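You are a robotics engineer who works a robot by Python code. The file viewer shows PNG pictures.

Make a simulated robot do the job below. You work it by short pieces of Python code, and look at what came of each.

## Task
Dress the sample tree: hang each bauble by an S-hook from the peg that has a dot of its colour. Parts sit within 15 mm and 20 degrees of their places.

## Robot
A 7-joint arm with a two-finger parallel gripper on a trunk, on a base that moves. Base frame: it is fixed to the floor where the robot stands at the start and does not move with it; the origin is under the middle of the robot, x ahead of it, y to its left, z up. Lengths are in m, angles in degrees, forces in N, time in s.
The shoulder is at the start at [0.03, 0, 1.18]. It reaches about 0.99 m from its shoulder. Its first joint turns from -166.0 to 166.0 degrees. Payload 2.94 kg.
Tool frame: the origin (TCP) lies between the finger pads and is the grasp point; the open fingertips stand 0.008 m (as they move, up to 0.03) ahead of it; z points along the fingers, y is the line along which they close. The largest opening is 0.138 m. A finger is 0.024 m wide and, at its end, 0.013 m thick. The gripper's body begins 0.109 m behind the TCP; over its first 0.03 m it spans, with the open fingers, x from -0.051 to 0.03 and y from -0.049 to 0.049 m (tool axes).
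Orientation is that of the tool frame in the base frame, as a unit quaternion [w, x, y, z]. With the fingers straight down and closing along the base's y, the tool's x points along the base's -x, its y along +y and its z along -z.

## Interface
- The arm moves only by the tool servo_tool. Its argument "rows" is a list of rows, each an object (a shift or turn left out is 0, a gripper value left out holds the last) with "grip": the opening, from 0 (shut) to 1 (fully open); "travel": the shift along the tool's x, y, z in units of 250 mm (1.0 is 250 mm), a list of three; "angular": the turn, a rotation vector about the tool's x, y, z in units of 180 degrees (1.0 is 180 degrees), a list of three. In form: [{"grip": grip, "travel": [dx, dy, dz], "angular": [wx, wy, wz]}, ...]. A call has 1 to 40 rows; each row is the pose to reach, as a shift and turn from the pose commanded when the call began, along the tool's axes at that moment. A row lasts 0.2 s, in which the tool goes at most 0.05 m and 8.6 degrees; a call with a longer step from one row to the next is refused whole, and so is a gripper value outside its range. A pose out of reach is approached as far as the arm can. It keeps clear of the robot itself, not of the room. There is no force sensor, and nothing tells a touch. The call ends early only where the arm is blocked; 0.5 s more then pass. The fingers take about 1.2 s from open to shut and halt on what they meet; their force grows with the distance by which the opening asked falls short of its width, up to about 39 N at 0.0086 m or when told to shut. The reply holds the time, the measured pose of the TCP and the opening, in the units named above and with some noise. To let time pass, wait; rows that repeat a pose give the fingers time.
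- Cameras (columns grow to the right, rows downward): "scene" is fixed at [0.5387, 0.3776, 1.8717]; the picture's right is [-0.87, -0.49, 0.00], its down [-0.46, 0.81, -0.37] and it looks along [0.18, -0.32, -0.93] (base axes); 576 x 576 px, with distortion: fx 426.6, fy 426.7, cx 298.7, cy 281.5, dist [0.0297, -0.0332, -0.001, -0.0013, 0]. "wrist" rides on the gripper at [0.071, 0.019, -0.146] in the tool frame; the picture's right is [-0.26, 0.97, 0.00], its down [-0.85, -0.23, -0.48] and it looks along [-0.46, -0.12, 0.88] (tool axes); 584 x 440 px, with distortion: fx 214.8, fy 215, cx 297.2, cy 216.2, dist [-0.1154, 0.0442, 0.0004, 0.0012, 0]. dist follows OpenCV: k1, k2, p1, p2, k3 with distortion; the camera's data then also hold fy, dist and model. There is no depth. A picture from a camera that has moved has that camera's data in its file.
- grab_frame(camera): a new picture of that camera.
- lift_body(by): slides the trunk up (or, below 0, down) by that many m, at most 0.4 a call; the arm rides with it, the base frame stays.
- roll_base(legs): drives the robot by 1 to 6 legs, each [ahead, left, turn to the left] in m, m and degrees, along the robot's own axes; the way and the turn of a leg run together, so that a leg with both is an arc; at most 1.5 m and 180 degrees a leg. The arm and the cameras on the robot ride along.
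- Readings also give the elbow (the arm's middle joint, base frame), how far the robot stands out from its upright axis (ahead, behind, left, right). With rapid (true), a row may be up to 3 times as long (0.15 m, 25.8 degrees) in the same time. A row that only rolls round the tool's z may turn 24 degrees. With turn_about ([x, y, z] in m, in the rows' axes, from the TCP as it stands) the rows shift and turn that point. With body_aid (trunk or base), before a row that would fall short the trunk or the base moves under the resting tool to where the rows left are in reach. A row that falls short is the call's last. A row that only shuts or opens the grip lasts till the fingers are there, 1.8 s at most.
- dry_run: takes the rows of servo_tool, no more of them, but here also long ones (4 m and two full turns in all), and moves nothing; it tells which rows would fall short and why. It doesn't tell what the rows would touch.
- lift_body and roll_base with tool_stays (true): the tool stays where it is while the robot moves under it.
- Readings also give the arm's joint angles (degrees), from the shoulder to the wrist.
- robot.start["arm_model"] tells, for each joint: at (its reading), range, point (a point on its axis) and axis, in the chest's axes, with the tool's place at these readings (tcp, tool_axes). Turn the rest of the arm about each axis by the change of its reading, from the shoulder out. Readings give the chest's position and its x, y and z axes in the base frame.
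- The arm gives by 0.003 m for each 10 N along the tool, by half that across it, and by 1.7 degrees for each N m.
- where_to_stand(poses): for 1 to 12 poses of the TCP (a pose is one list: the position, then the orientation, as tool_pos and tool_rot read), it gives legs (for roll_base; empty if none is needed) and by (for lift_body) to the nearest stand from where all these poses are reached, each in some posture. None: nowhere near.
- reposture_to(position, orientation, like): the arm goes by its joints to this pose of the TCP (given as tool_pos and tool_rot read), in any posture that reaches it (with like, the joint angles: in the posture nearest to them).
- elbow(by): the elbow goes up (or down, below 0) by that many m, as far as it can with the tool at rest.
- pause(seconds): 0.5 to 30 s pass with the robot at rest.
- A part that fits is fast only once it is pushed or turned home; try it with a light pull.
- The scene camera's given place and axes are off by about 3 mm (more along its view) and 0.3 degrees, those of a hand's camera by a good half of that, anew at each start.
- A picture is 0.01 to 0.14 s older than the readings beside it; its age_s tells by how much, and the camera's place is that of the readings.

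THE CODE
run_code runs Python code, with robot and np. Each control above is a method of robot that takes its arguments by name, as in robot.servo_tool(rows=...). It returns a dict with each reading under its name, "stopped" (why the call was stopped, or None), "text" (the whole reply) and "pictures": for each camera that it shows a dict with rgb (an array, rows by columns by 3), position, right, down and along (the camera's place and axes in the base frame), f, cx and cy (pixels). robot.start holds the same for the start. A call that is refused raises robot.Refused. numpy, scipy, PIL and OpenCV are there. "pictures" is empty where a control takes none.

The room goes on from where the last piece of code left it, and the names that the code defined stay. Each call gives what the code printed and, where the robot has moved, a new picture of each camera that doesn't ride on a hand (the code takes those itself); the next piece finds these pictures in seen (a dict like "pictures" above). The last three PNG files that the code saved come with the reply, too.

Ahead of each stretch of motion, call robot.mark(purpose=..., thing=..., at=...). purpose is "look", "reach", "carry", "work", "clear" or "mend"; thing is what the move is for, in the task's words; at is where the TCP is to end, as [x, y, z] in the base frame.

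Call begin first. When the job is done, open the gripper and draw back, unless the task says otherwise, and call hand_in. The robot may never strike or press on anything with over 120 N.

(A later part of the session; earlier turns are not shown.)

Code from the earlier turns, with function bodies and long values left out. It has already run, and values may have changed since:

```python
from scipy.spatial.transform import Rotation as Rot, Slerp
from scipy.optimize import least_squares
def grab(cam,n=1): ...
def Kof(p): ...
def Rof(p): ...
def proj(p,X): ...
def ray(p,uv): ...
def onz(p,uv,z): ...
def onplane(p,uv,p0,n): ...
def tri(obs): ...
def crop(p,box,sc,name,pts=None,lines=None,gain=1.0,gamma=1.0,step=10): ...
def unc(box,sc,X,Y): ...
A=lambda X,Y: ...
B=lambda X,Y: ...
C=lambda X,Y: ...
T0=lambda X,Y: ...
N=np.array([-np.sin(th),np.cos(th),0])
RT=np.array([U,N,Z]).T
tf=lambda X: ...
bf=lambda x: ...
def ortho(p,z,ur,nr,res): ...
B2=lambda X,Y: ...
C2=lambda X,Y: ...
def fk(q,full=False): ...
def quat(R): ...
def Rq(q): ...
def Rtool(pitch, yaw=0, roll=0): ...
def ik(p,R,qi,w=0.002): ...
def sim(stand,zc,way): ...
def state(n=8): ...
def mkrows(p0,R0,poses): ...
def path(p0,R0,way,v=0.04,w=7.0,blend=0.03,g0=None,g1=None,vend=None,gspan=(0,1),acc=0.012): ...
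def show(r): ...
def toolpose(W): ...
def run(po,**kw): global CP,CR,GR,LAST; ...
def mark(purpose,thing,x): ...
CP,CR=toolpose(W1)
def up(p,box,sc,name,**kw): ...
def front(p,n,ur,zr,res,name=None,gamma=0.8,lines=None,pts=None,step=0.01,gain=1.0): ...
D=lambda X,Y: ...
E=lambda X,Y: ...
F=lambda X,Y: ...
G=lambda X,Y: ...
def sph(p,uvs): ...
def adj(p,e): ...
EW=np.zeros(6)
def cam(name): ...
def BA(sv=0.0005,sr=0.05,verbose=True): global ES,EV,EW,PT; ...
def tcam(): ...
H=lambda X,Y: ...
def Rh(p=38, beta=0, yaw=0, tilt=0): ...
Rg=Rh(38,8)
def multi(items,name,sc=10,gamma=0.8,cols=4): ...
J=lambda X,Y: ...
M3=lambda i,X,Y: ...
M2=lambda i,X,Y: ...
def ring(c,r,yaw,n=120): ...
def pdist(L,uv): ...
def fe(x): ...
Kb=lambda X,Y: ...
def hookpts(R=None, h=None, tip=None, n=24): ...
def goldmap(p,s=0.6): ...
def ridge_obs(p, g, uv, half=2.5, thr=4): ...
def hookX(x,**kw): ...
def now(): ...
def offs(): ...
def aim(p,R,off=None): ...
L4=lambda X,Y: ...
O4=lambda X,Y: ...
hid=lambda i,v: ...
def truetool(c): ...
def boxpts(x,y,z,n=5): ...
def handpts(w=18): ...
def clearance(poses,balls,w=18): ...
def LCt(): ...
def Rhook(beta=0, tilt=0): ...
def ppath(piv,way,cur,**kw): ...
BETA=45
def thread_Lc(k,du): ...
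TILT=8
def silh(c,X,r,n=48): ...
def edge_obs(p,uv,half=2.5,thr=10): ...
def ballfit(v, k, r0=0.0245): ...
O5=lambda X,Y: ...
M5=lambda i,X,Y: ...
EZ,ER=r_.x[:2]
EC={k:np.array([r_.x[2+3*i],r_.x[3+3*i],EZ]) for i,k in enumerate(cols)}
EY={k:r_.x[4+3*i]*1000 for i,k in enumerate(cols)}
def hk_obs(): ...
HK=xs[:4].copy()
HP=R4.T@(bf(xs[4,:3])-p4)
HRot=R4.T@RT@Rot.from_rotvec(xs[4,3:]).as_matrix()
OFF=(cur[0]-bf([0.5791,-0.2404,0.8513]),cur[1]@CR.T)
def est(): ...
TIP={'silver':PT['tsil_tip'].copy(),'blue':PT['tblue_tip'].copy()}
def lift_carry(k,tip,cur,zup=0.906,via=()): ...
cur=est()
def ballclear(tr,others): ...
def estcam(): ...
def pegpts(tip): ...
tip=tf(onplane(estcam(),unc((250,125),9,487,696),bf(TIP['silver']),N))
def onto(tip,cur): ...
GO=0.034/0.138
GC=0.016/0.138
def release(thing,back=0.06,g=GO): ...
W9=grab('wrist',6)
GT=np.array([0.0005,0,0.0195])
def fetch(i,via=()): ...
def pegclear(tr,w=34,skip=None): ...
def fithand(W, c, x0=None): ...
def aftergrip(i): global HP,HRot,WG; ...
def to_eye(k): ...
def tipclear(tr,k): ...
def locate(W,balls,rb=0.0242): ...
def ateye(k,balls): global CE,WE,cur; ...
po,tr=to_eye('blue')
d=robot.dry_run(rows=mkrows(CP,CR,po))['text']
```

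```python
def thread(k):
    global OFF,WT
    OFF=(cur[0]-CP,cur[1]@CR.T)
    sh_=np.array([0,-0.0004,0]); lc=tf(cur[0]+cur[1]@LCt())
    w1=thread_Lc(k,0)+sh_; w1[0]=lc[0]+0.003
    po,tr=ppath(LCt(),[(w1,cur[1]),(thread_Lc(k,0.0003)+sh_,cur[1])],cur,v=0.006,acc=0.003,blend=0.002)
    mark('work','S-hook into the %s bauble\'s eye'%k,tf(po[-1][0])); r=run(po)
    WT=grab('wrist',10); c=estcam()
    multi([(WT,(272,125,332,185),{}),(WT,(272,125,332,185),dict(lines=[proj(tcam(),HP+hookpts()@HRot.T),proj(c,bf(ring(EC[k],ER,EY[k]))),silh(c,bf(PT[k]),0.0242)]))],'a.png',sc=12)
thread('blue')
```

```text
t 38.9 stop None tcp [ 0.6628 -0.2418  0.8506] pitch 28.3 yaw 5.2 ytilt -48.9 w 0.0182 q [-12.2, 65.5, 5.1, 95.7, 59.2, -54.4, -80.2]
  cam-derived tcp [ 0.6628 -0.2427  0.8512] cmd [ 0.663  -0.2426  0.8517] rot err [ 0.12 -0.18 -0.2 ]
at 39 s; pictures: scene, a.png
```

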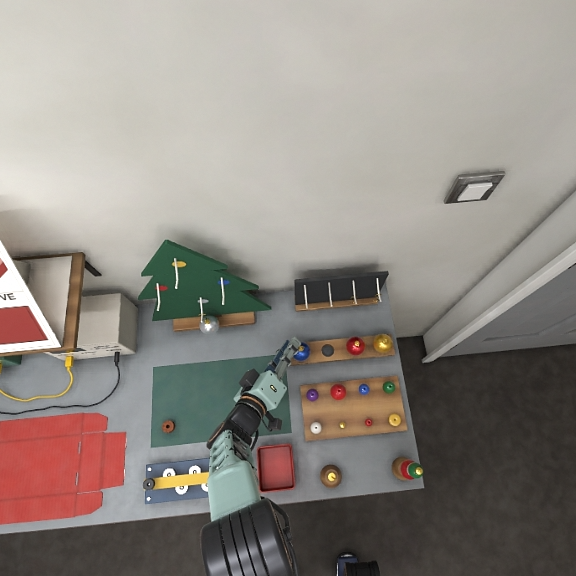

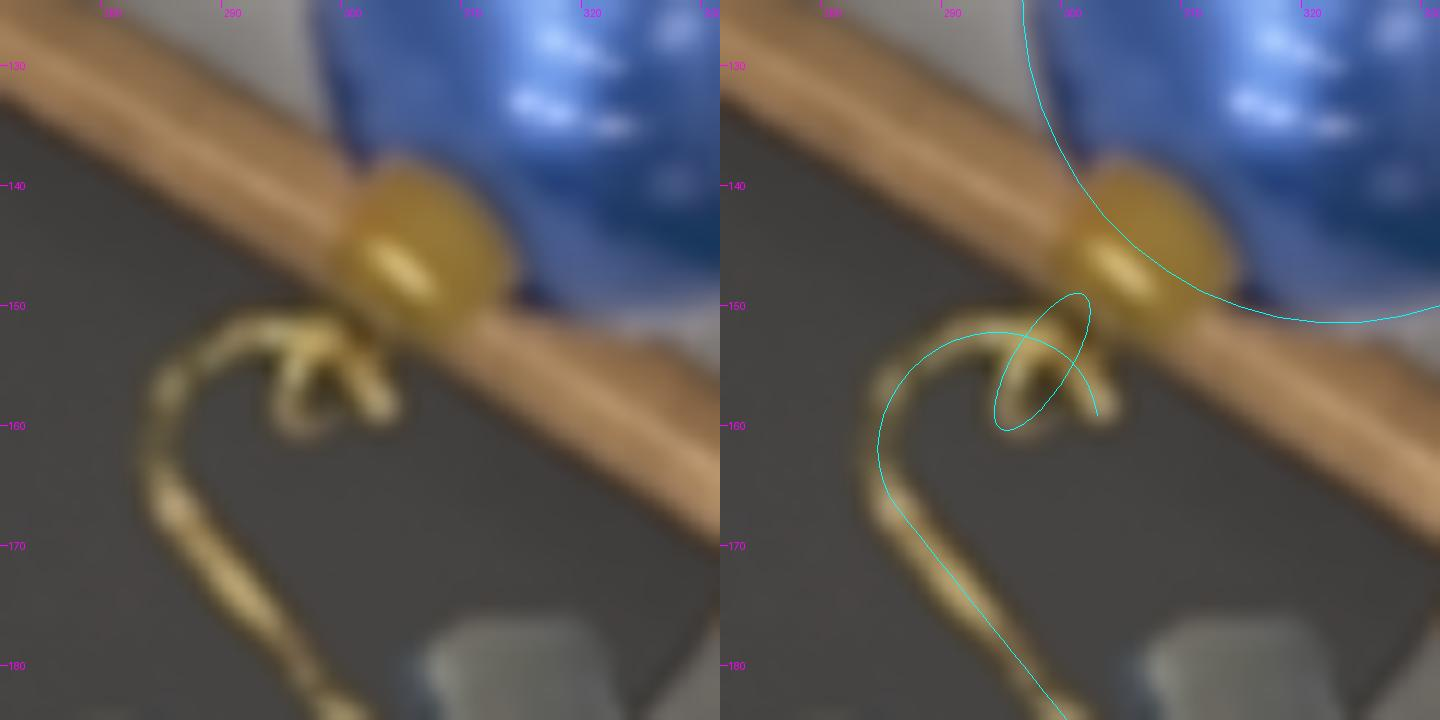

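```python
def carry(k,zup,via=(),others=(),blend=None):
    cur=est(); way=lift_carry(k,TIP[k],cur,zup=zup,via=via)
    po,tr=ppath(LCt(),way,cur,v=0.03,w=8,acc=0.006,vend=0.003,blend=blend or [0.006,0.01,0.035]+[0.06]*len(via))
    B=np.array([tf(a+b@LCt())+[0,0,-0.0495] for a,b,g in tr]); t=np.linspace(0,len(B)-1,300); B=np.stack([np.interp(t,np.arange(len(B)),B[:,j]) for j in range(3)],1)
    pc={kk:round(float(np.linalg.norm(B-v,axis=1).min()-0.0245-0.003),4) for kk,v in TIP.items()}
    hc={kk:round(float(np.linalg.norm(B-v,axis=1).min()-0.049),4) for kk,v in HUNG.items()}
    print(len(po),clearance(tr,others),'ball-stand',ballclear(tr,others),'ball-pegs',pc,'ball-hung',hc,'hand-pegs',pegclear(tr,18))
    d=robot.dry_run(rows=mkrows(CP,CR,po))['text']; print(d); return po,d.startswith('every')
def atpeg(k):
    global WP,SP
    WP=grab('wrist',10); SP=grab('scene',6)
    crop(WP,(250,125,345,235),9,'b.png',gamma=0.8,lines=[proj(tcam(),HP+hookpts()@HRot.T),proj(estcam(),bf(pegpts(TIP[k])))])
    u,v=proj(cam('S0'),bf(TIP[k]))[0].astype(int); crop(SP,(u-30,v-32,u+40,v+38),10,'c.png',pts=proj(cam('S0'),bf([TIP[k],tf(est()[0]+est()[1]@HP)])))
    crop(WP,(0,0,584,440),1.5,'a.png',step=50)
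HUNG={'silver':np.array([0.8575,-0.3365,0.8975-0.0336-0.0495])}
for k,t_,dk in (('gold',(358,441),None),('red',(231,596),None)):
    TIP[k]=tf(onplane(cam('S0'),T0(*t_),bf([0,-0.315,0]),N))
print(TIP,PT['dgold'],PT['dblue'],PT['dsil'])
po,ok=carry('blue',0.885,others=['red','gold'])
if ok:
    mark('carry','blue bauble',tf(po[-1][0])); r=run(po); atpeg('blue')
```

```text
{'silver': array([ 0.8582, -0.3152,  0.9117]), 'blue': array([ 0.7904, -0.3149,  1.0193]), 'gold': array([ 0.8587, -0.315 ,  1.1319]), 'red': array([ 0.926 , -0.315 ,  1.0204])} [ 0.8587 -0.3725  1.1123] [ 0.7902 -0.3729  0.9996] [ 0.858  -0.3733  0.8919]
21 {'red': 0.1213, 'redeye': 0.1176, 'gold': 0.1817, 'goldeye': 0.1845, 'beads': 0.0407, 'rod': 0.1032, 'stack': 0.2104, 'board': 0.0658} ball-stand {'red': (np.float64(0.0964), np.float64(0.1142)), 'gold': (np.float64(0.1692), np.float64(0.1868))} ball-pegs {'silver': 0.0483, 'blue': 0.0576, 'gold': 0.1802, 'red': 0.1332} ball-hung {'silver': 0.0975} hand-pegs {'silver': np.float64(0.1029), 'blue': np.float64(0.0068), 'gold': np.float64(0.0888), 'red': np.float64(0.0982), 'r0': np.float64(0.0618), 'r1': np.float64(0.0864), 'r2': np.float64(0.1325), 'r3': np.float64(0.1849)}
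every row is in reach
t 43.5 stop None tcp [ 0.7908 -0.2769  1.0331] pitch 36.4 yaw -2.7 ytilt -4.7 w 0.0182 q [-5.9, 40.7, 15.9, 99.1, 65.9, -29.2, -61.9]
  cam-derived tcp [ 0.7916 -0.2784  1.0321] cmd [ 0.7906 -0.2784  1.0328] rot err [-0.07  0.04 -0.12]
at 43 s; pictures: scene, b.png, c.png, a.png
```

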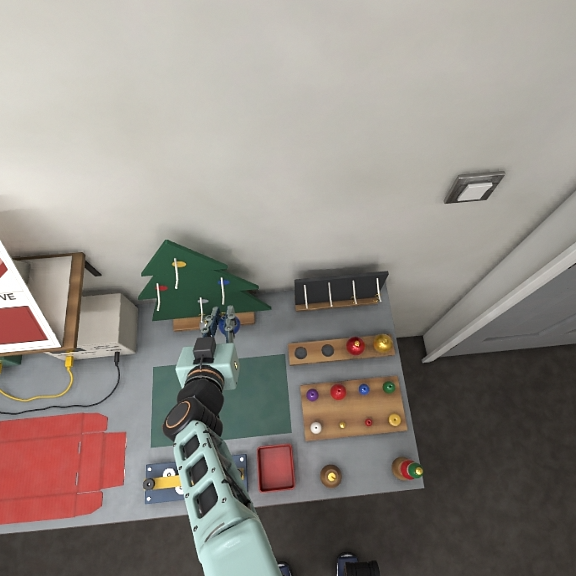

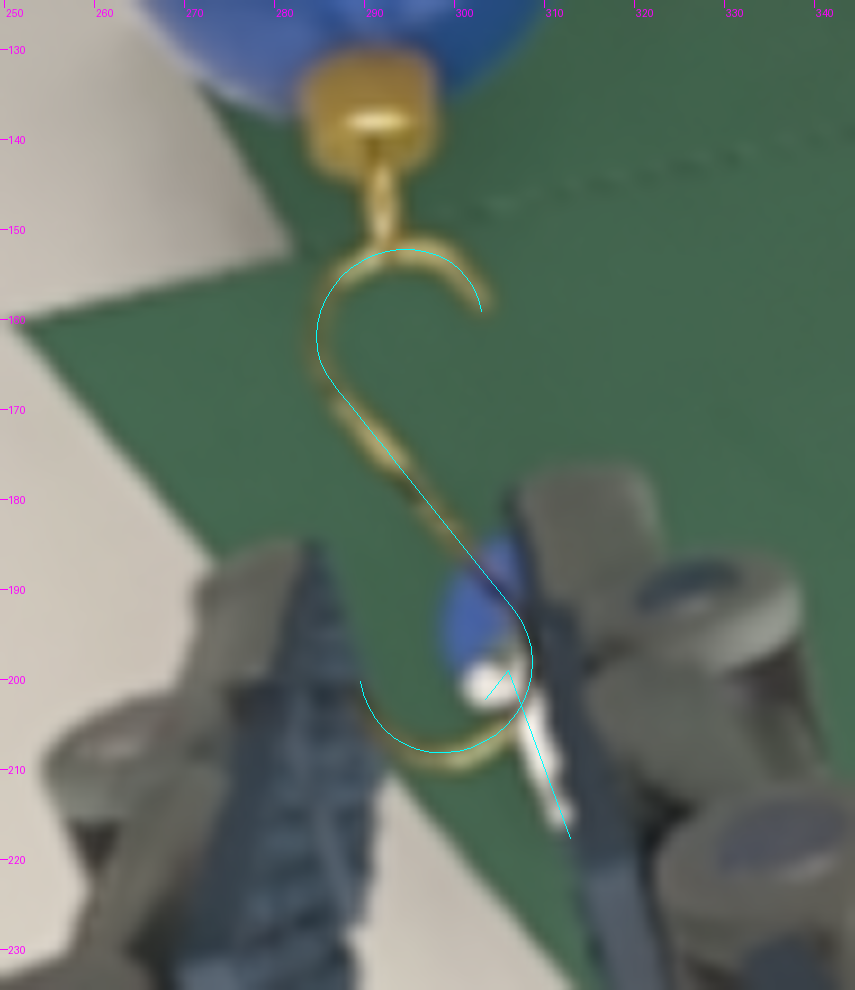

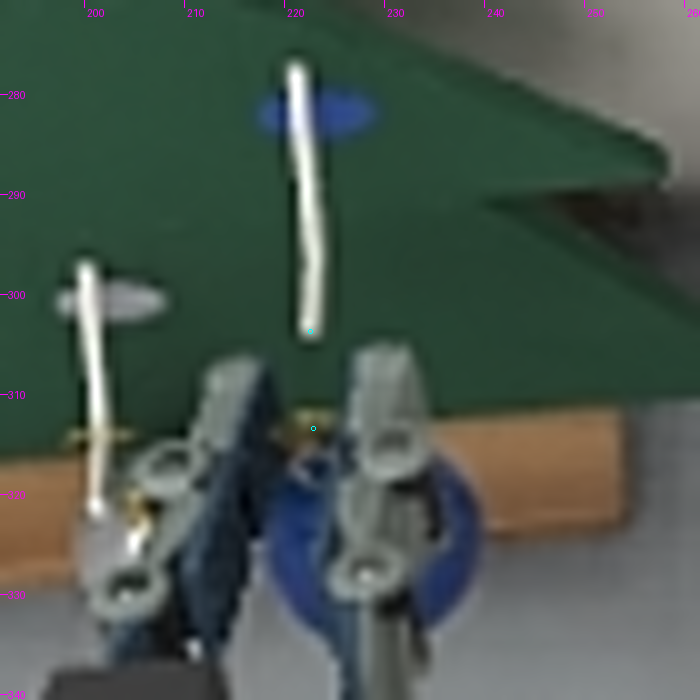

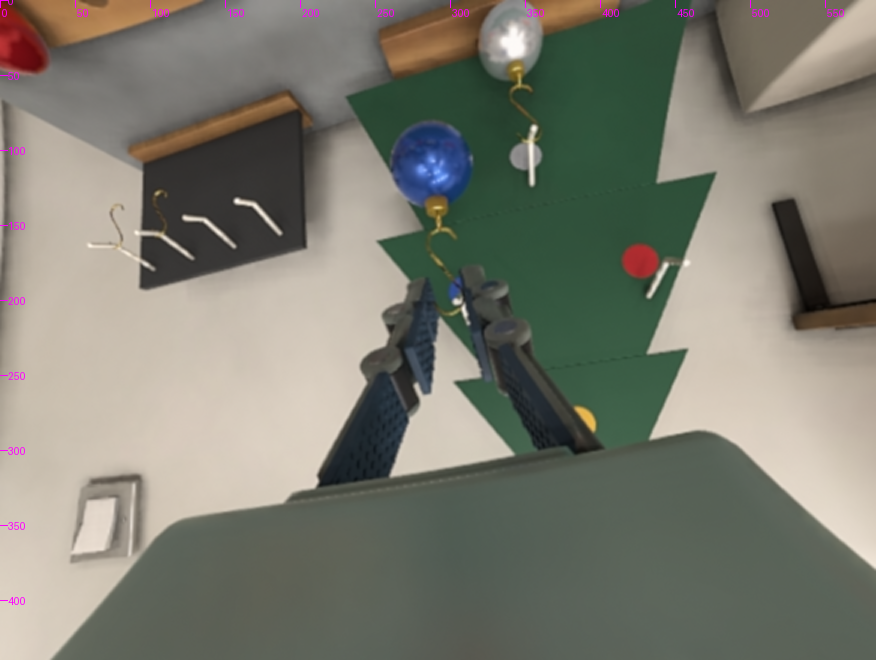

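```python
def hang(k,XY):
    global tip,WH
    tip=tf(onplane(estcam(),unc((250,125),9,*XY),bf(TIP[k]),N)); print(tip,TIP[k])
    po,tr=onto(tip,est()); hp=handpts(18)
    print(len(po),clearance(tr,[])['board'],{kk:round(min(np.linalg.norm(tf(a+hp@b.T)-v,axis=1).min() for a,b,g in tr)-0.0245,4) for kk,v in HUNG.items()})
    mark('carry',k+' bauble',tf(po[-1][0])); r=run(po)
    WH=grab('wrist',8); SH=grab('scene',6)
    crop(WH,(250,125,345,245),8,'b.png',gamma=0.8,lines=[proj(tcam(),HP+hookpts()@HRot.T),proj(estcam(),bf(pegpts(tip)))])
    u,v=proj(cam('S0'),bf(TIP[k]))[0].astype(int); crop(SH,(u-30,v-32,u+40,v+38),10,'c.png')
    HUNG[k]=TIP[k]+[0,-0.0215,-0.0142-0.0336-0.0495]
hang('blue',(486,686))
```

```text
[ 0.7906 -0.3149  1.0179] [ 0.7904 -0.3149  1.0193]
9 0.0225 {'silver': np.float64(0.1552)}
t 45.5 stop None tcp [ 0.7902 -0.3198  1.0159] pitch 36.4 yaw -2.7 ytilt -4.7 w 0.0182 q [-6.7, 47.2, 13.9, 89.1, 70.0, -26.7, -67.9]
  cam-derived tcp [ 0.7926 -0.3212  1.0179] cmd [ 0.7908 -0.3217  1.0172] rot err [-0.11  0.05 -0.06]
at 46 s; pictures: scene, b.png, c.png
```

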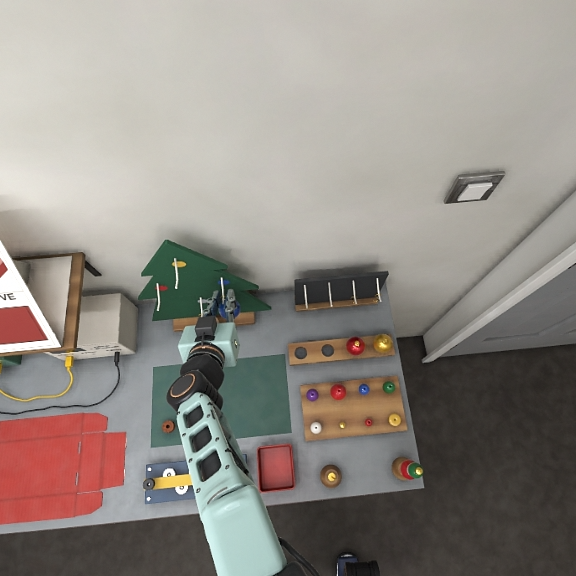

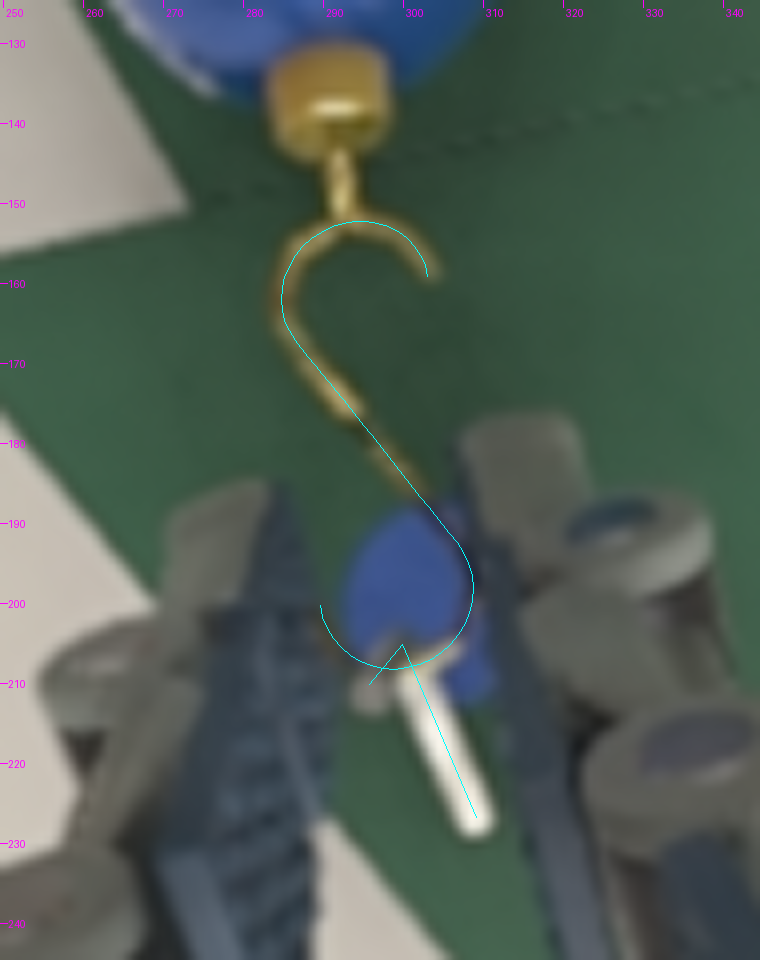

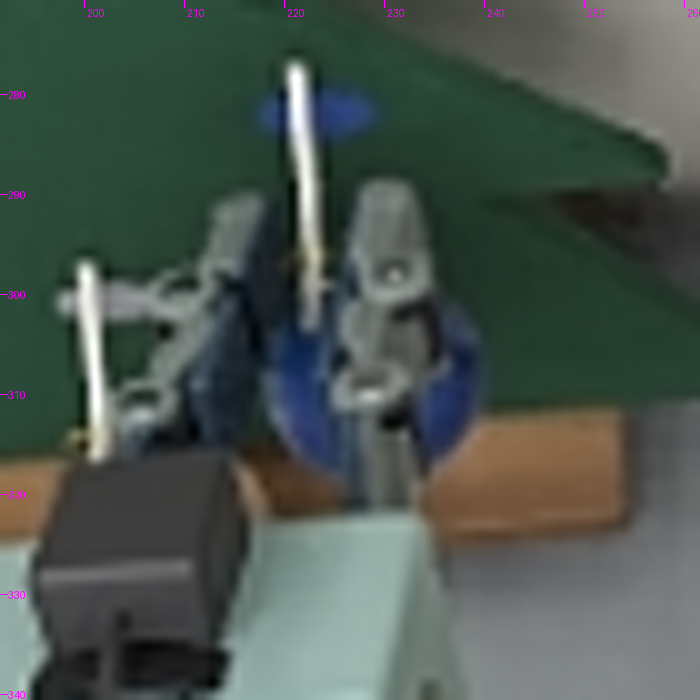

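```python
r=release('blue bauble')
W9=grab('wrist',6); crop(W9,(200,20,460,260),4,'a.png',gamma=0.8)
OFF=(bf([0.0006,0.0,-0.001]),np.eye(3))
po,tr=fetch(2); print(len(po),clearance(tr,['red','gold'],34),pegclear(tr))
d=robot.dry_run(rows=mkrows(CP,CR,po))['text']; print(d)
```

```text
t 47.3 stop None tcp [ 0.7957 -0.2717  1.0515] pitch 36.4 yaw -2.7 ytilt -4.7 w 0.0344 q [-7.1, 38.0, 14.9, 100.0, 69.7, -28.4, -64.5]
  cam-derived tcp [ 0.7946 -0.2727  1.0535] cmd [ 0.7959 -0.2738  1.0529] rot err [-0.22  0.03 -0.12]
19 {'red': 0.105, 'redeye': 0.0935, 'gold': 0.1137, 'goldeye': 0.1026, 'beads': 0.0969, 'rod': 0.1532, 'stack': 0.1618, 'board': 0.0222} {'silver': np.float64(0.1166), 'blue': np.float64(0.014), 'gold': np.float64(0.0785), 'red': np.float64(0.0963), 'r0': np.float64(0.0523), 'r1': np.float64(0.0113), 'r2': np.float64(0.0134), 'r3': np.float64(0.0131)}
every row is in reach
at 47 s; pictures: scene, a.png
```

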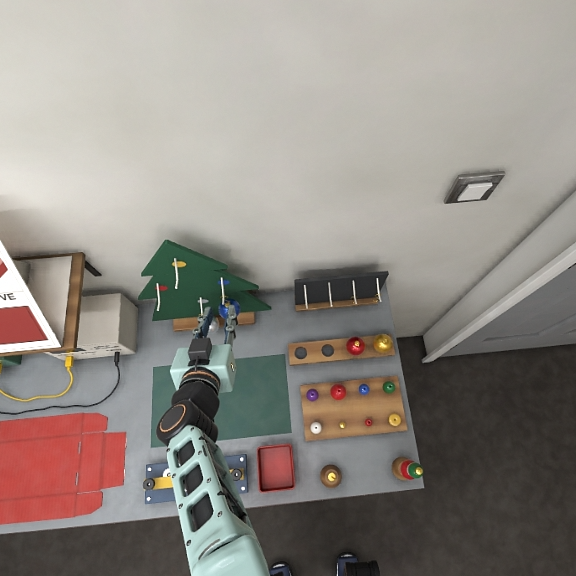

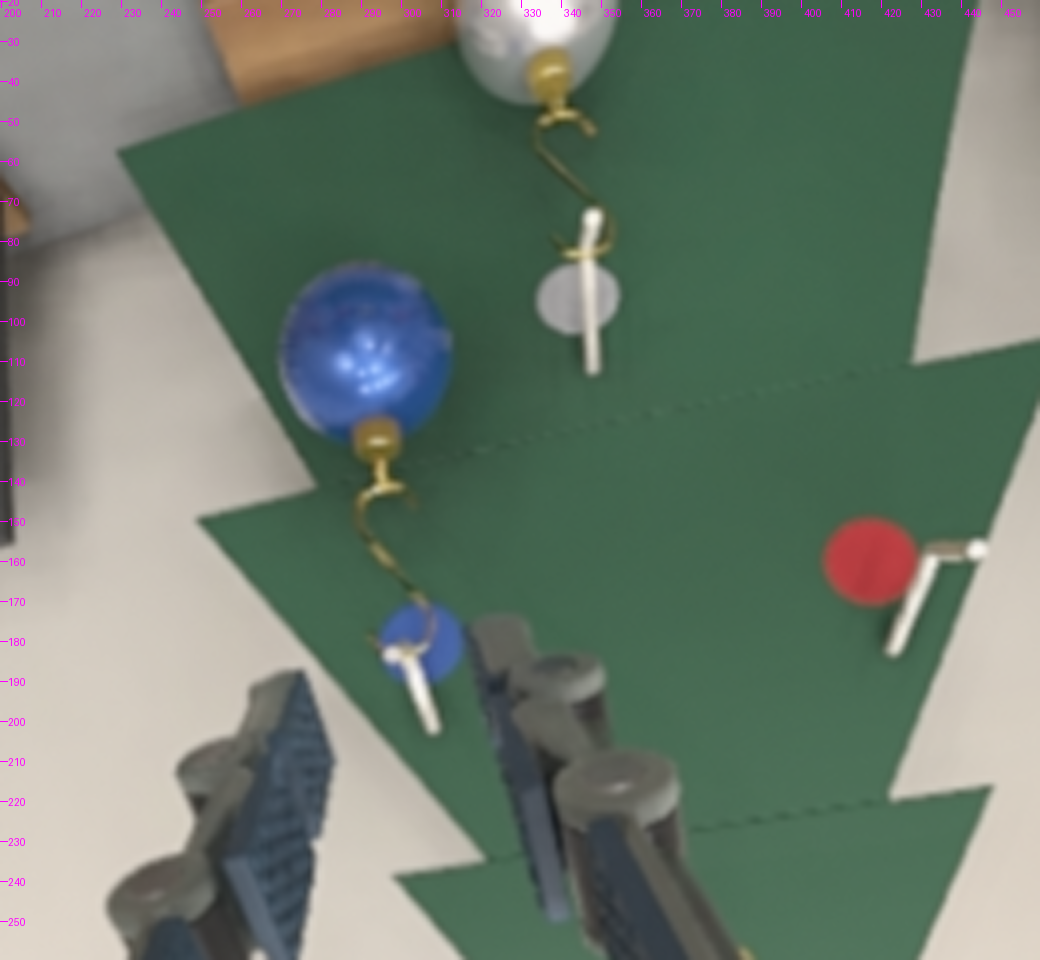

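```python
print('red tip',tf(onplane(estcam(),unc((200,20),4,977,549),bf(TIP['red']),N)),TIP['red'])
mark('reach','S-hook',tf(po[-1][0])); r=run(po); aftergrip(2)
```

```text
red tip [ 0.9272 -0.315   1.019 ] [ 0.926  -0.315   1.0204]
t 51.6 stop None tcp [ 0.4891 -0.3354  0.8908] pitch 37.6 yaw -0.1 ytilt -8.2 w 0.0181 q [30.2, 63.8, 22.7, 83.7, 11.0, -16.9, -44.2]
  cam-derived tcp [ 0.4885 -0.3357  0.8914] cmd [ 0.4878 -0.3353  0.8917] rot err [-0.01  0.11 -0.16]
hook [ 0.4867 -0.3504  0.8782] [1.0179 1.2225 1.186 ] 58 5.737208921145296
HP [0.0006 0.     0.0196] Lc [0.0273 0.004  0.0398]
at 52 s; pictures: scene, a.png
```

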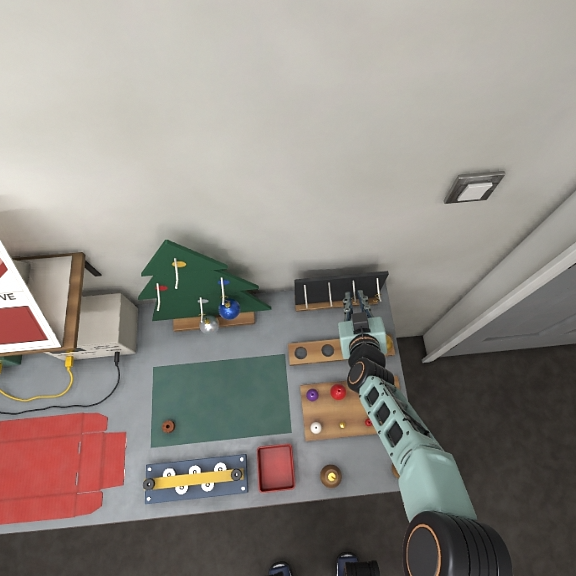

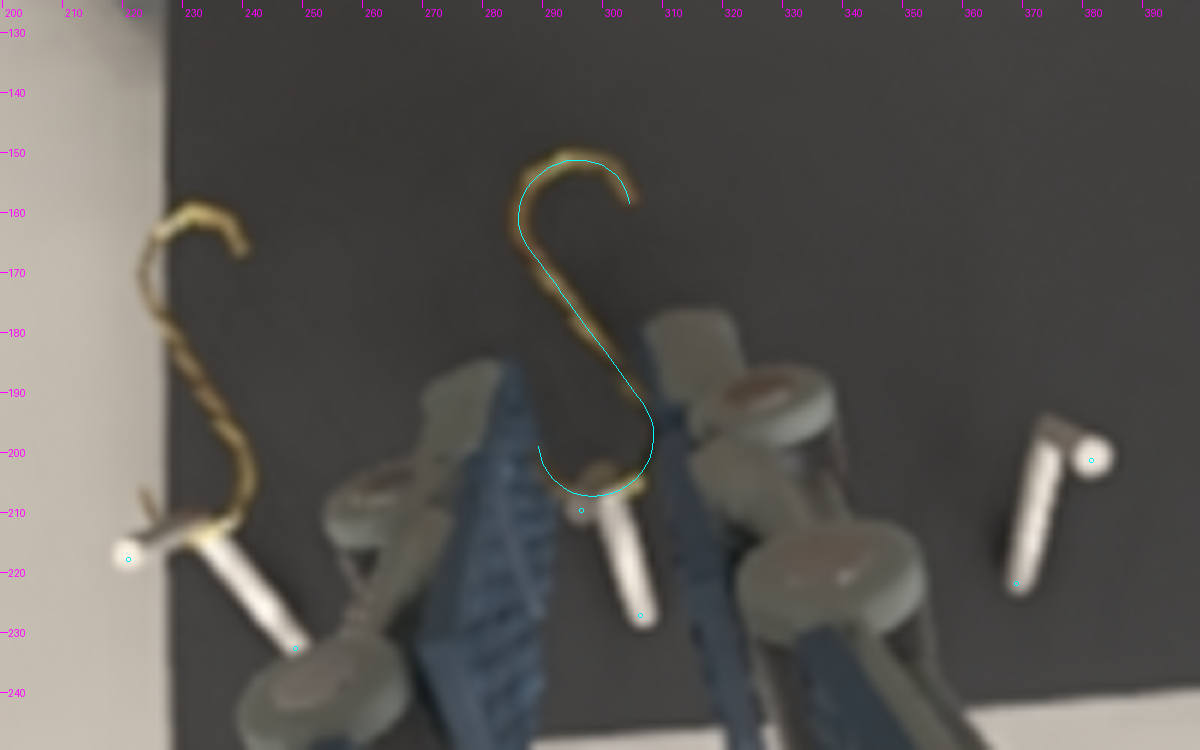

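```python
po,tr=to_eye('red'); cl=clearance(tr,['red','gold']); print(cl,tipclear(tr,'red'))
d=robot.dry_run(rows=mkrows(CP,CR,po))['text']; print(d)
if d.startswith('every') and cl['rod']>0.03:
    mark('carry','S-hook',tf(po[-1][0])); r=run(po); ateye('red',['red','gold'])
```

```text
{'red': 0.0197, 'redeye': 0.0065, 'gold': 0.0697, 'goldeye': 0.0636, 'beads': 0.0386, 'rod': 0.0772, 'stack': 0.1322, 'board': 0.0227} [0.0359, 0.0263, 0.0187, 0.0126, 0.0077, 0.0077, 0.0083]
every row is in reach
t 55.2 stop None tcp [ 0.5066 -0.2392  0.8501] pitch 28.1 yaw 8.0 ytilt -51.2 w 0.0181 q [1.3, 63.9, -1.4, 100.8, 38.4, -48.7, -71.4]
  cam-derived tcp [ 0.5057 -0.2393  0.8497] cmd [ 0.5065 -0.2406  0.8519] rot err [ 0.07 -0.27 -0.07]
located [-0.42 -1.65 -0.33 -0.02  0.01  0.01] 0.02444138814662856 70 10.8
tip-eye [-0.0085  0.0016  0.0003] tool vs est [-0.0013  0.0008 -0.001 ]
at 55 s; pictures: scene, a.png, b.png
```

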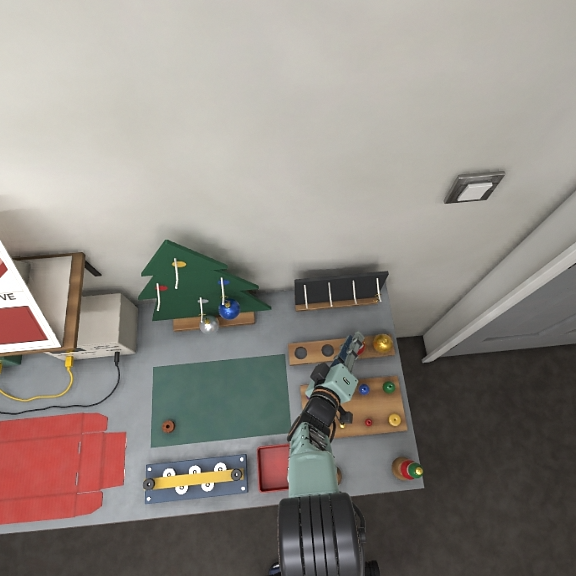

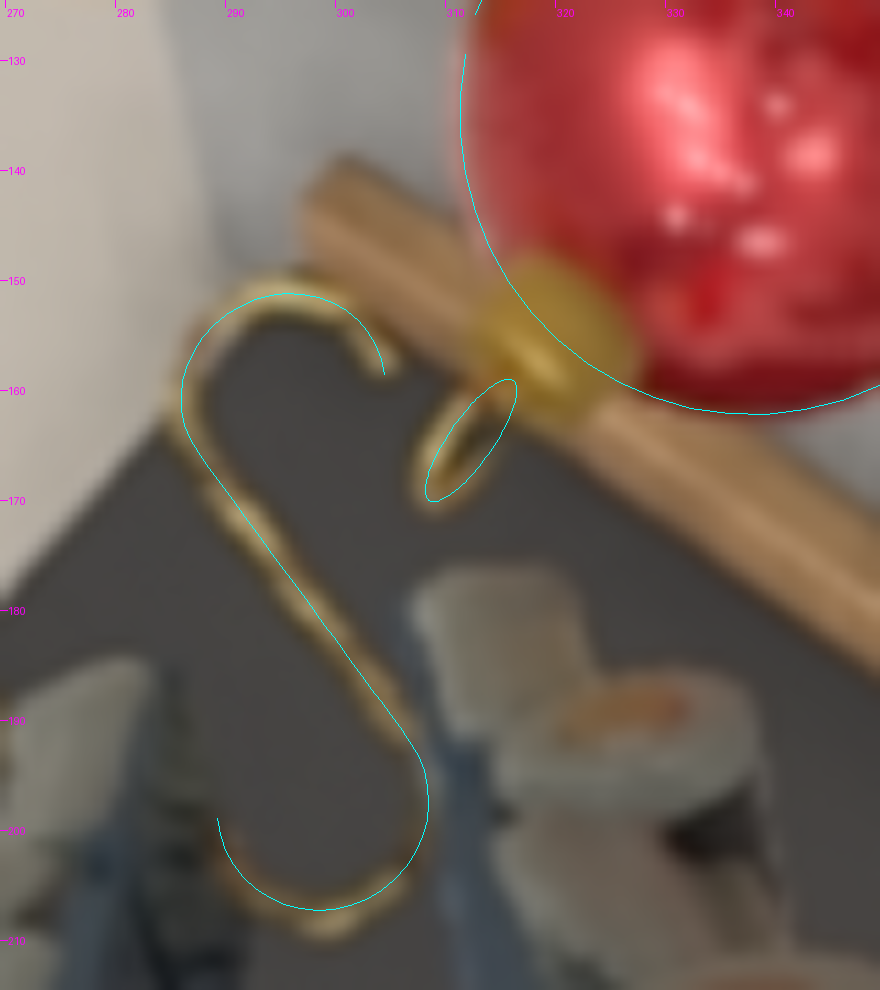

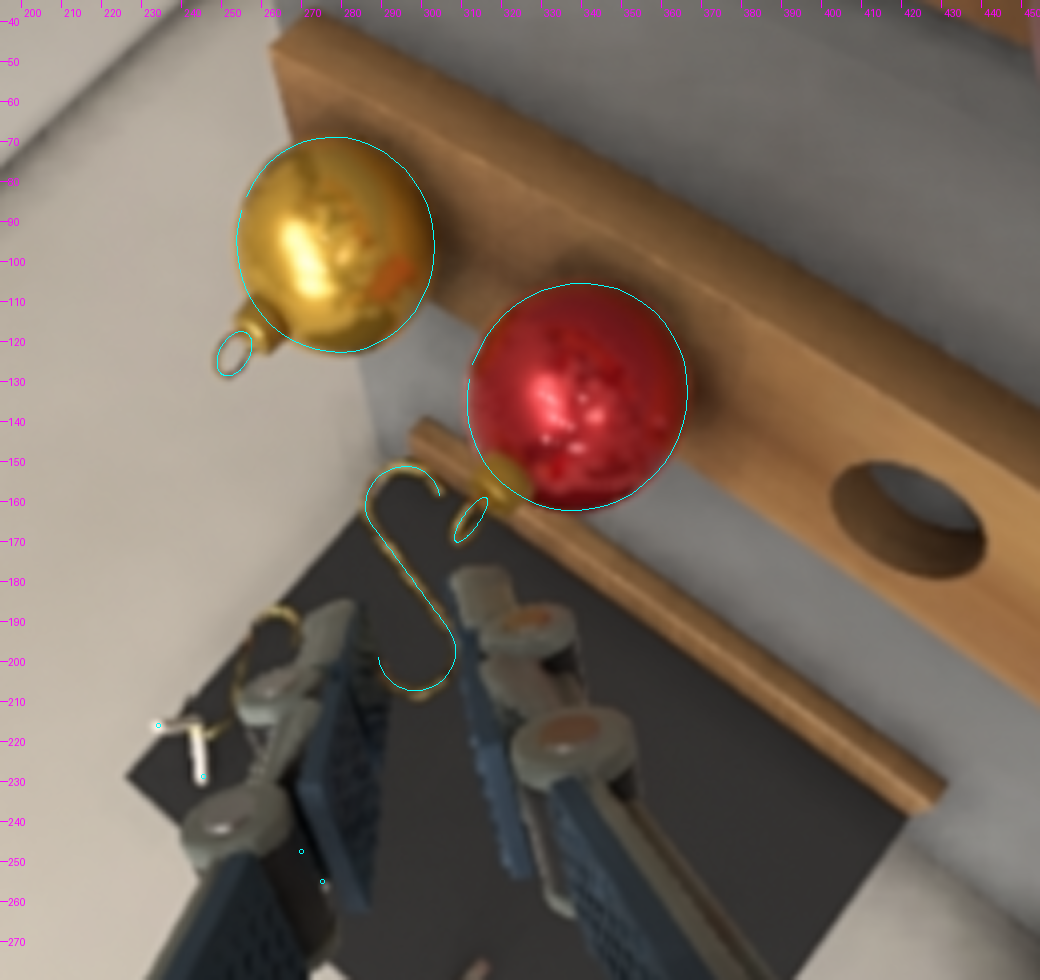

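```python
thread('red')
TIP['red']=np.array([0.9262,-0.315,1.0195])
po,ok=carry('red',0.885,via=[(0.88,-0.255,0.982)],others=['gold'])
```

```text
t 56.6 stop None tcp [ 0.5201 -0.2399  0.853 ] pitch 28.2 yaw 8.0 ytilt -50.9 w 0.0181 q [-0.2, 63.7, -1.1, 100.7, 40.5, -48.7, -72.4]
  cam-derived tcp [ 0.5214 -0.2412  0.8534] cmd [ 0.5212 -0.2418  0.8528] rot err [ 0.14 -0.35 -0.08]
30 {'gold': 0.0702, 'goldeye': 0.0601, 'beads': 0.0399, 'rod': 0.086, 'stack': 0.103, 'board': 0.0662} ball-stand {'gold': (np.float64(0.0244), np.float64(0.042))} ball-pegs {'silver': 0.0318, 'blue': 0.0943, 'gold': 0.1785, 'red': 0.0576} ball-hung {'silver': 0.0873, 'blue': 0.0339} hand-pegs {'silver': np.float64(0.0937), 'blue': np.float64(0.0458), 'gold': np.float64(0.0896), 'red': np.float64(0.0101), 'r0': np.float64(0.0793), 'r1': np.float64(0.0703), 'r2': np.float64(0.0613), 'r3': np.float64(0.0723)}
every row is in reach
at 57 s; pictures: scene, a.png
```

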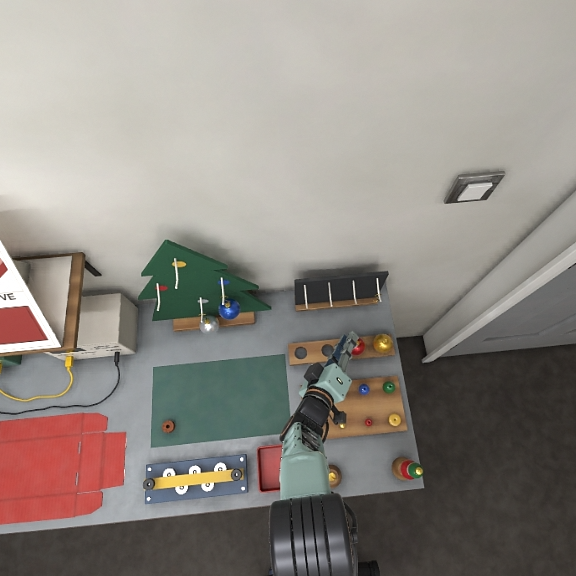

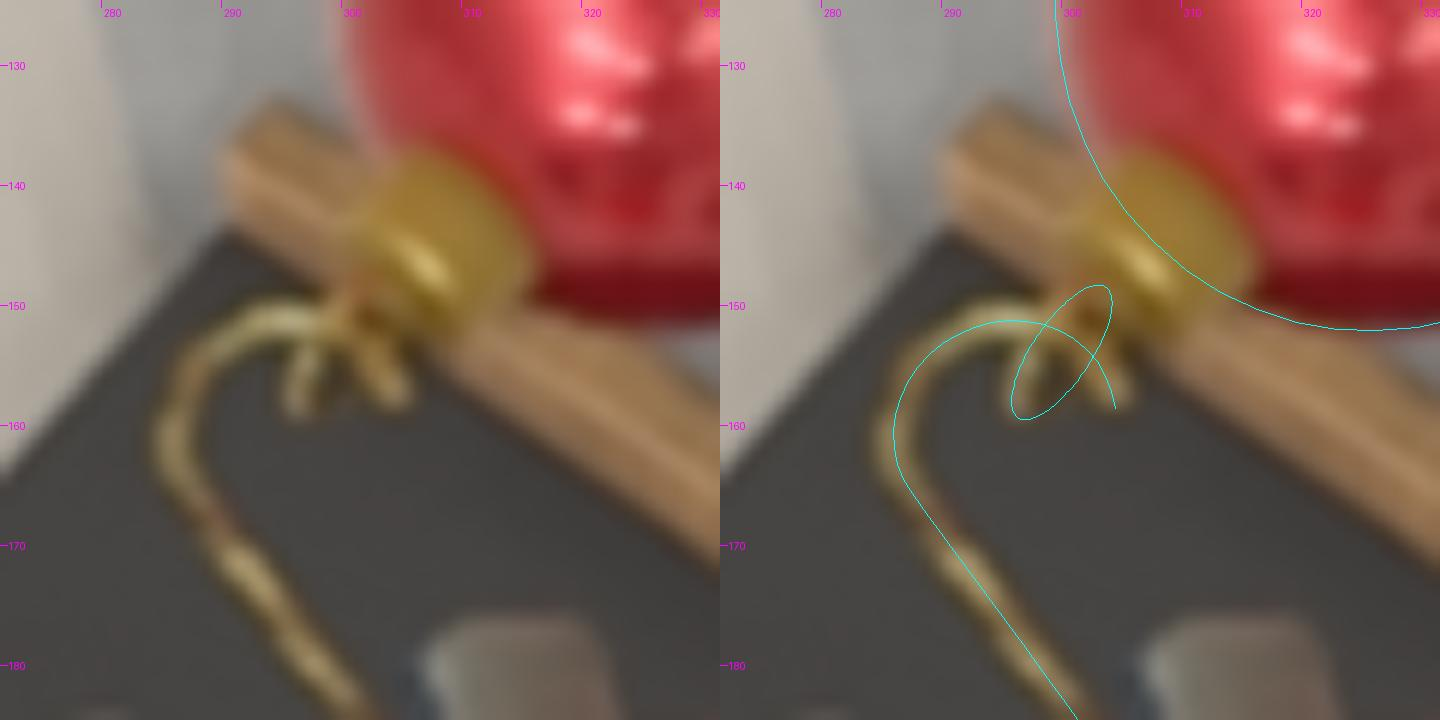

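```python
X,e=tri([(cam('S0'),np.array([85,253.])),(adj(WP,EW),np.array([531,213.]))]); sh_=tf(X); print('shelf corner',sh_,e, tf(onz(cam('S0'),(68,350),X[2])),tf(onz(cam('S0'),(60,346),X[2]+0.1)))
umax=max(tf(a+handpts(18)@b.T)[:,0].max() for a,b,g in po); print(umax)
if ok and sh_[0]-umax>0.04:
    mark('carry','red bauble',tf(po[-1][0])); r=run(po); atpeg('red')
```

```text
shelf corner [ 1.0708 -0.4404  1.0587] [-1.5399  1.336  -0.8597  0.1767] [ 1.0831 -0.2366  1.0587] [ 1.0454 -0.2168  1.1587]
1.005421827611994
t 63.0 stop None tcp [ 0.9299 -0.2769  1.0333] pitch 36.9 yaw -1.4 ytilt -6.5 w 0.0181 q [-18.5, 48.6, 19.0, 83.8, 84.4, -39.6, -78.4]
  cam-derived tcp [ 0.9292 -0.2785  1.0345] cmd [ 0.9287 -0.2785  1.0347] rot err [ 0.04 -0.1  -0.13]
at 63 s; pictures: scene, b.png, c.png, a.png
```

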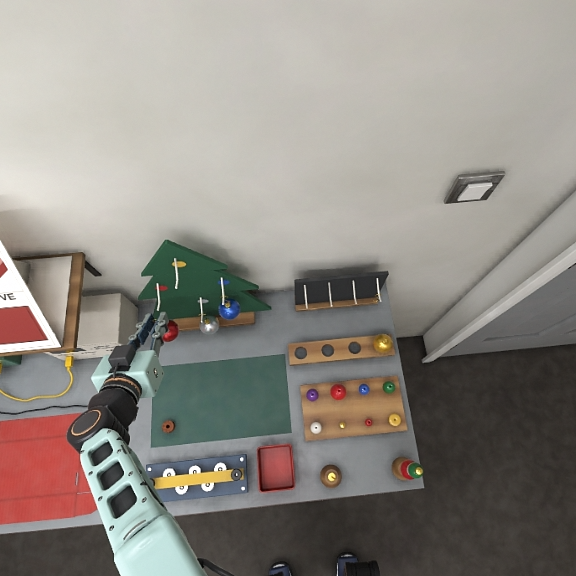

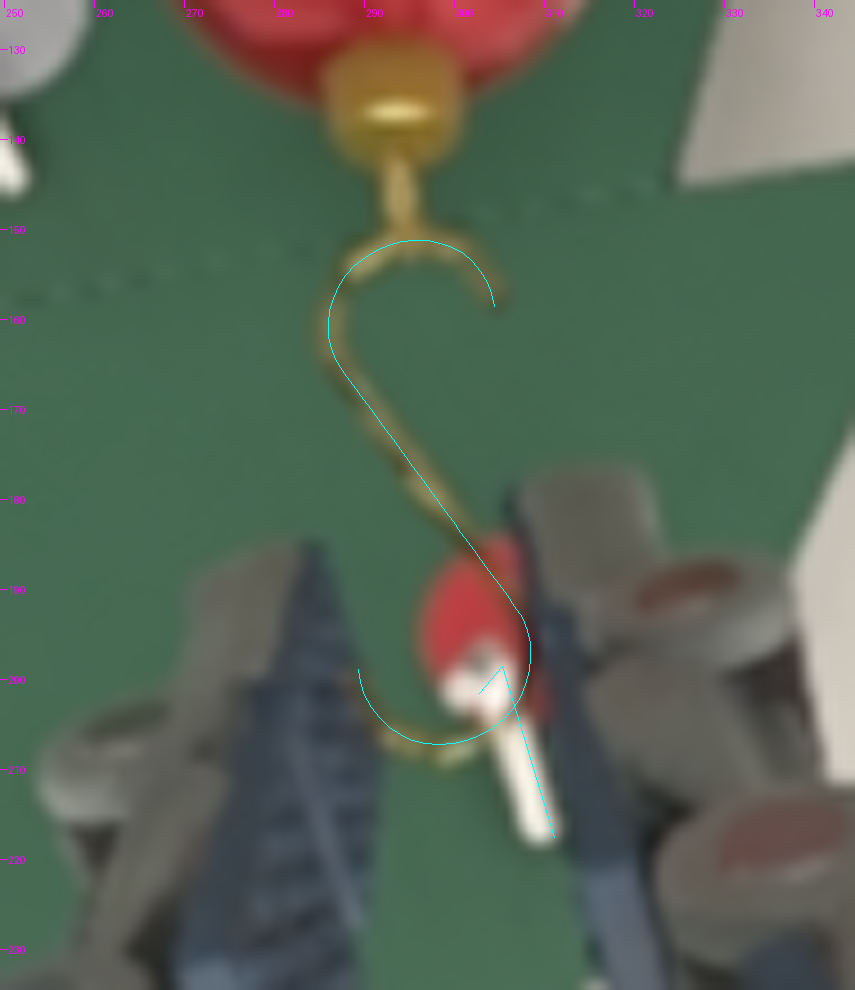

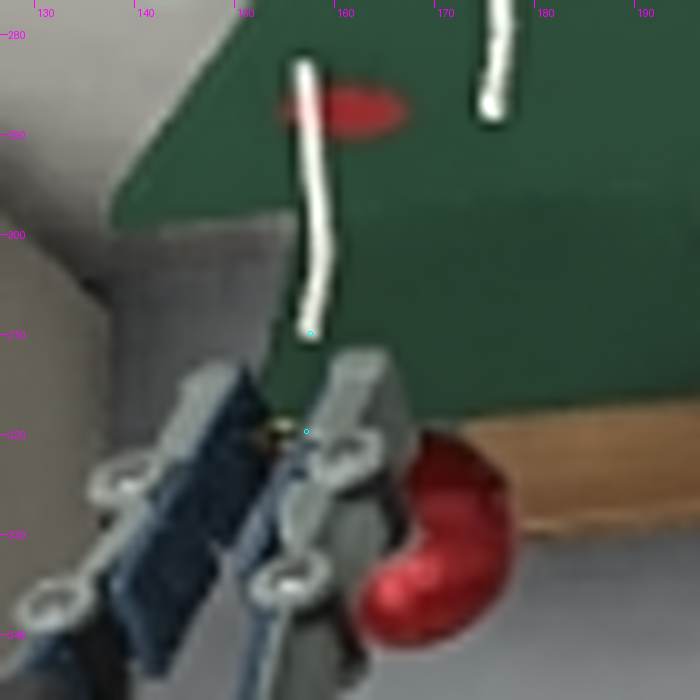

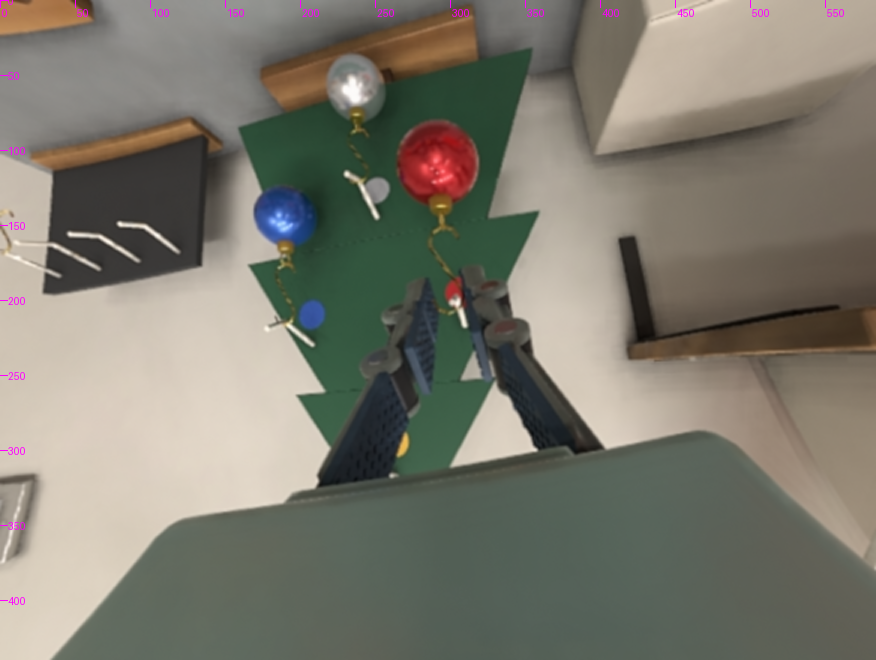

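```python
hang('red',(464,692))
```

```text
[ 0.9246 -0.315   1.0191] [ 0.9262 -0.315   1.0195]
9 0.0229 {'silver': np.float64(0.1607), 'blue': np.float64(0.1058)}
t 65.1 stop None tcp [ 0.9278 -0.3193  1.0193] pitch 36.7 yaw -1.3 ytilt -6.5 w 0.0181 q [-17.6, 55.1, 19.1, 73.5, 87.2, -38.2, -85.4]
  cam-derived tcp [ 0.9293 -0.3219  1.0193] cmd [ 0.9271 -0.3218  1.0201] rot err [-0.05 -0.17 -0.19]
at 65 s; pictures: scene, b.png, c.png
```

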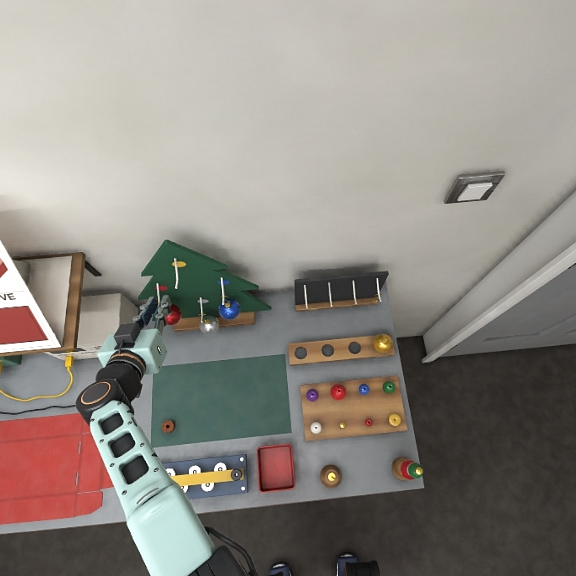

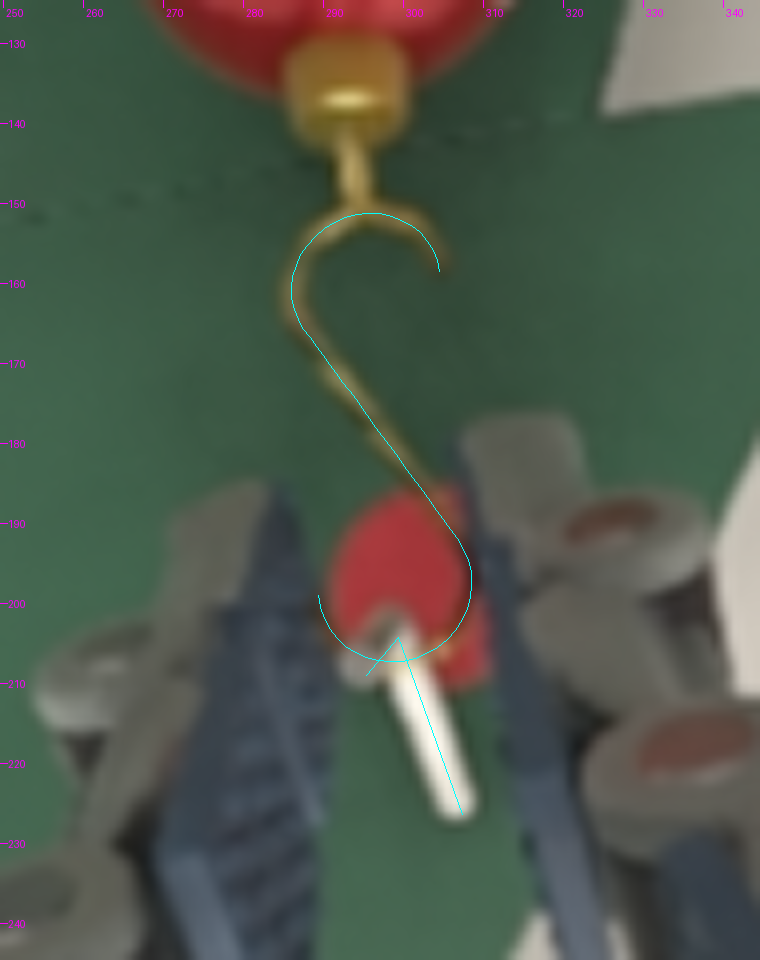

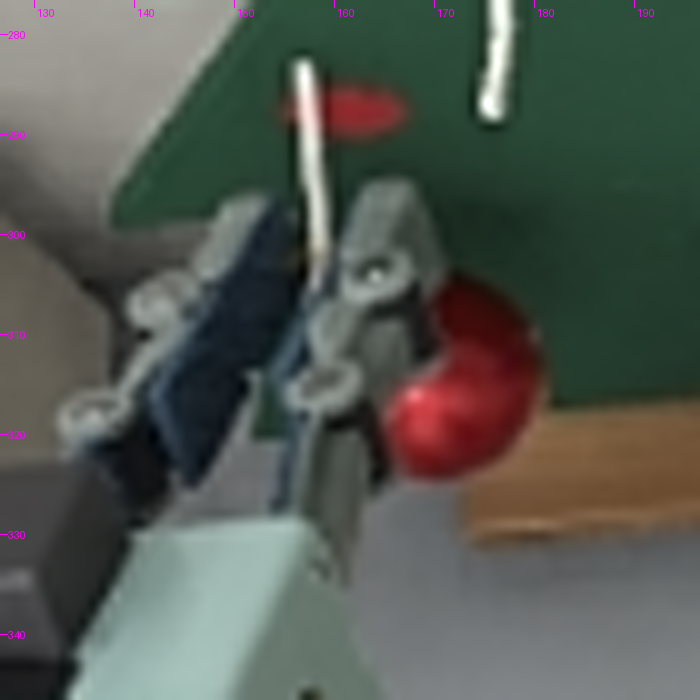

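```python
r=release('red bauble')
W9=grab('wrist',6); crop(W9,(150,10,400,260),4,'a.png',gamma=0.8)
OFF=(bf([0.0004,0.0,-0.001]),np.eye(3))
def fetch(i,via=()):
    G=np.array([HK[i,0],-0.3504,0.8784]); R=Rg; back=tf(-R[:,2])
    way=[(np.array(a),R) for a in via]+[(G+back*0.068,R),(G,R)]
    po,tr=ppath(GT,way,est(),v=0.04,acc=0.012,vend=0.004,blend=[0.08]*len(via)+[0.028])
    po=[(a,b,GO) for a,b,g in po]+[(po[-1][0],po[-1][1],GC)]*2
    return po,tr
po,tr=fetch(3,via=[(0.80,-0.265,1.02)]); print(len(po),clearance(tr,['gold'],34),pegclear(tr))
d=robot.dry_run(rows=mkrows(CP,CR,po))['text']; print(d)
```

```text
t 67.0 stop None tcp [ 0.9325 -0.2726  1.0565] pitch 36.7 yaw -1.3 ytilt -6.5 w 0.0345 q [-18.3, 46.4, 20.0, 84.2, 87.2, -40.4, -81.3]
  cam-derived tcp [ 0.9324 -0.2742  1.057 ] cmd [ 0.9324 -0.274   1.0559] rot err [-0.05 -0.13 -0.21]
23 {'gold': 0.1071, 'goldeye': 0.0956, 'beads': 0.0969, 'rod': 0.1539, 'stack': 0.1414, 'board': 0.0222} {'silver': np.float64(0.1015), 'blue': np.float64(0.0297), 'gold': np.float64(0.072), 'red': np.float64(0.0229), 'r0': np.float64(0.0629), 'r1': np.float64(0.0489), 'r2': np.float64(0.0121), 'r3': np.float64(0.0139)}
every row is in reach
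at 67 s; pictures: scene, a.png
```

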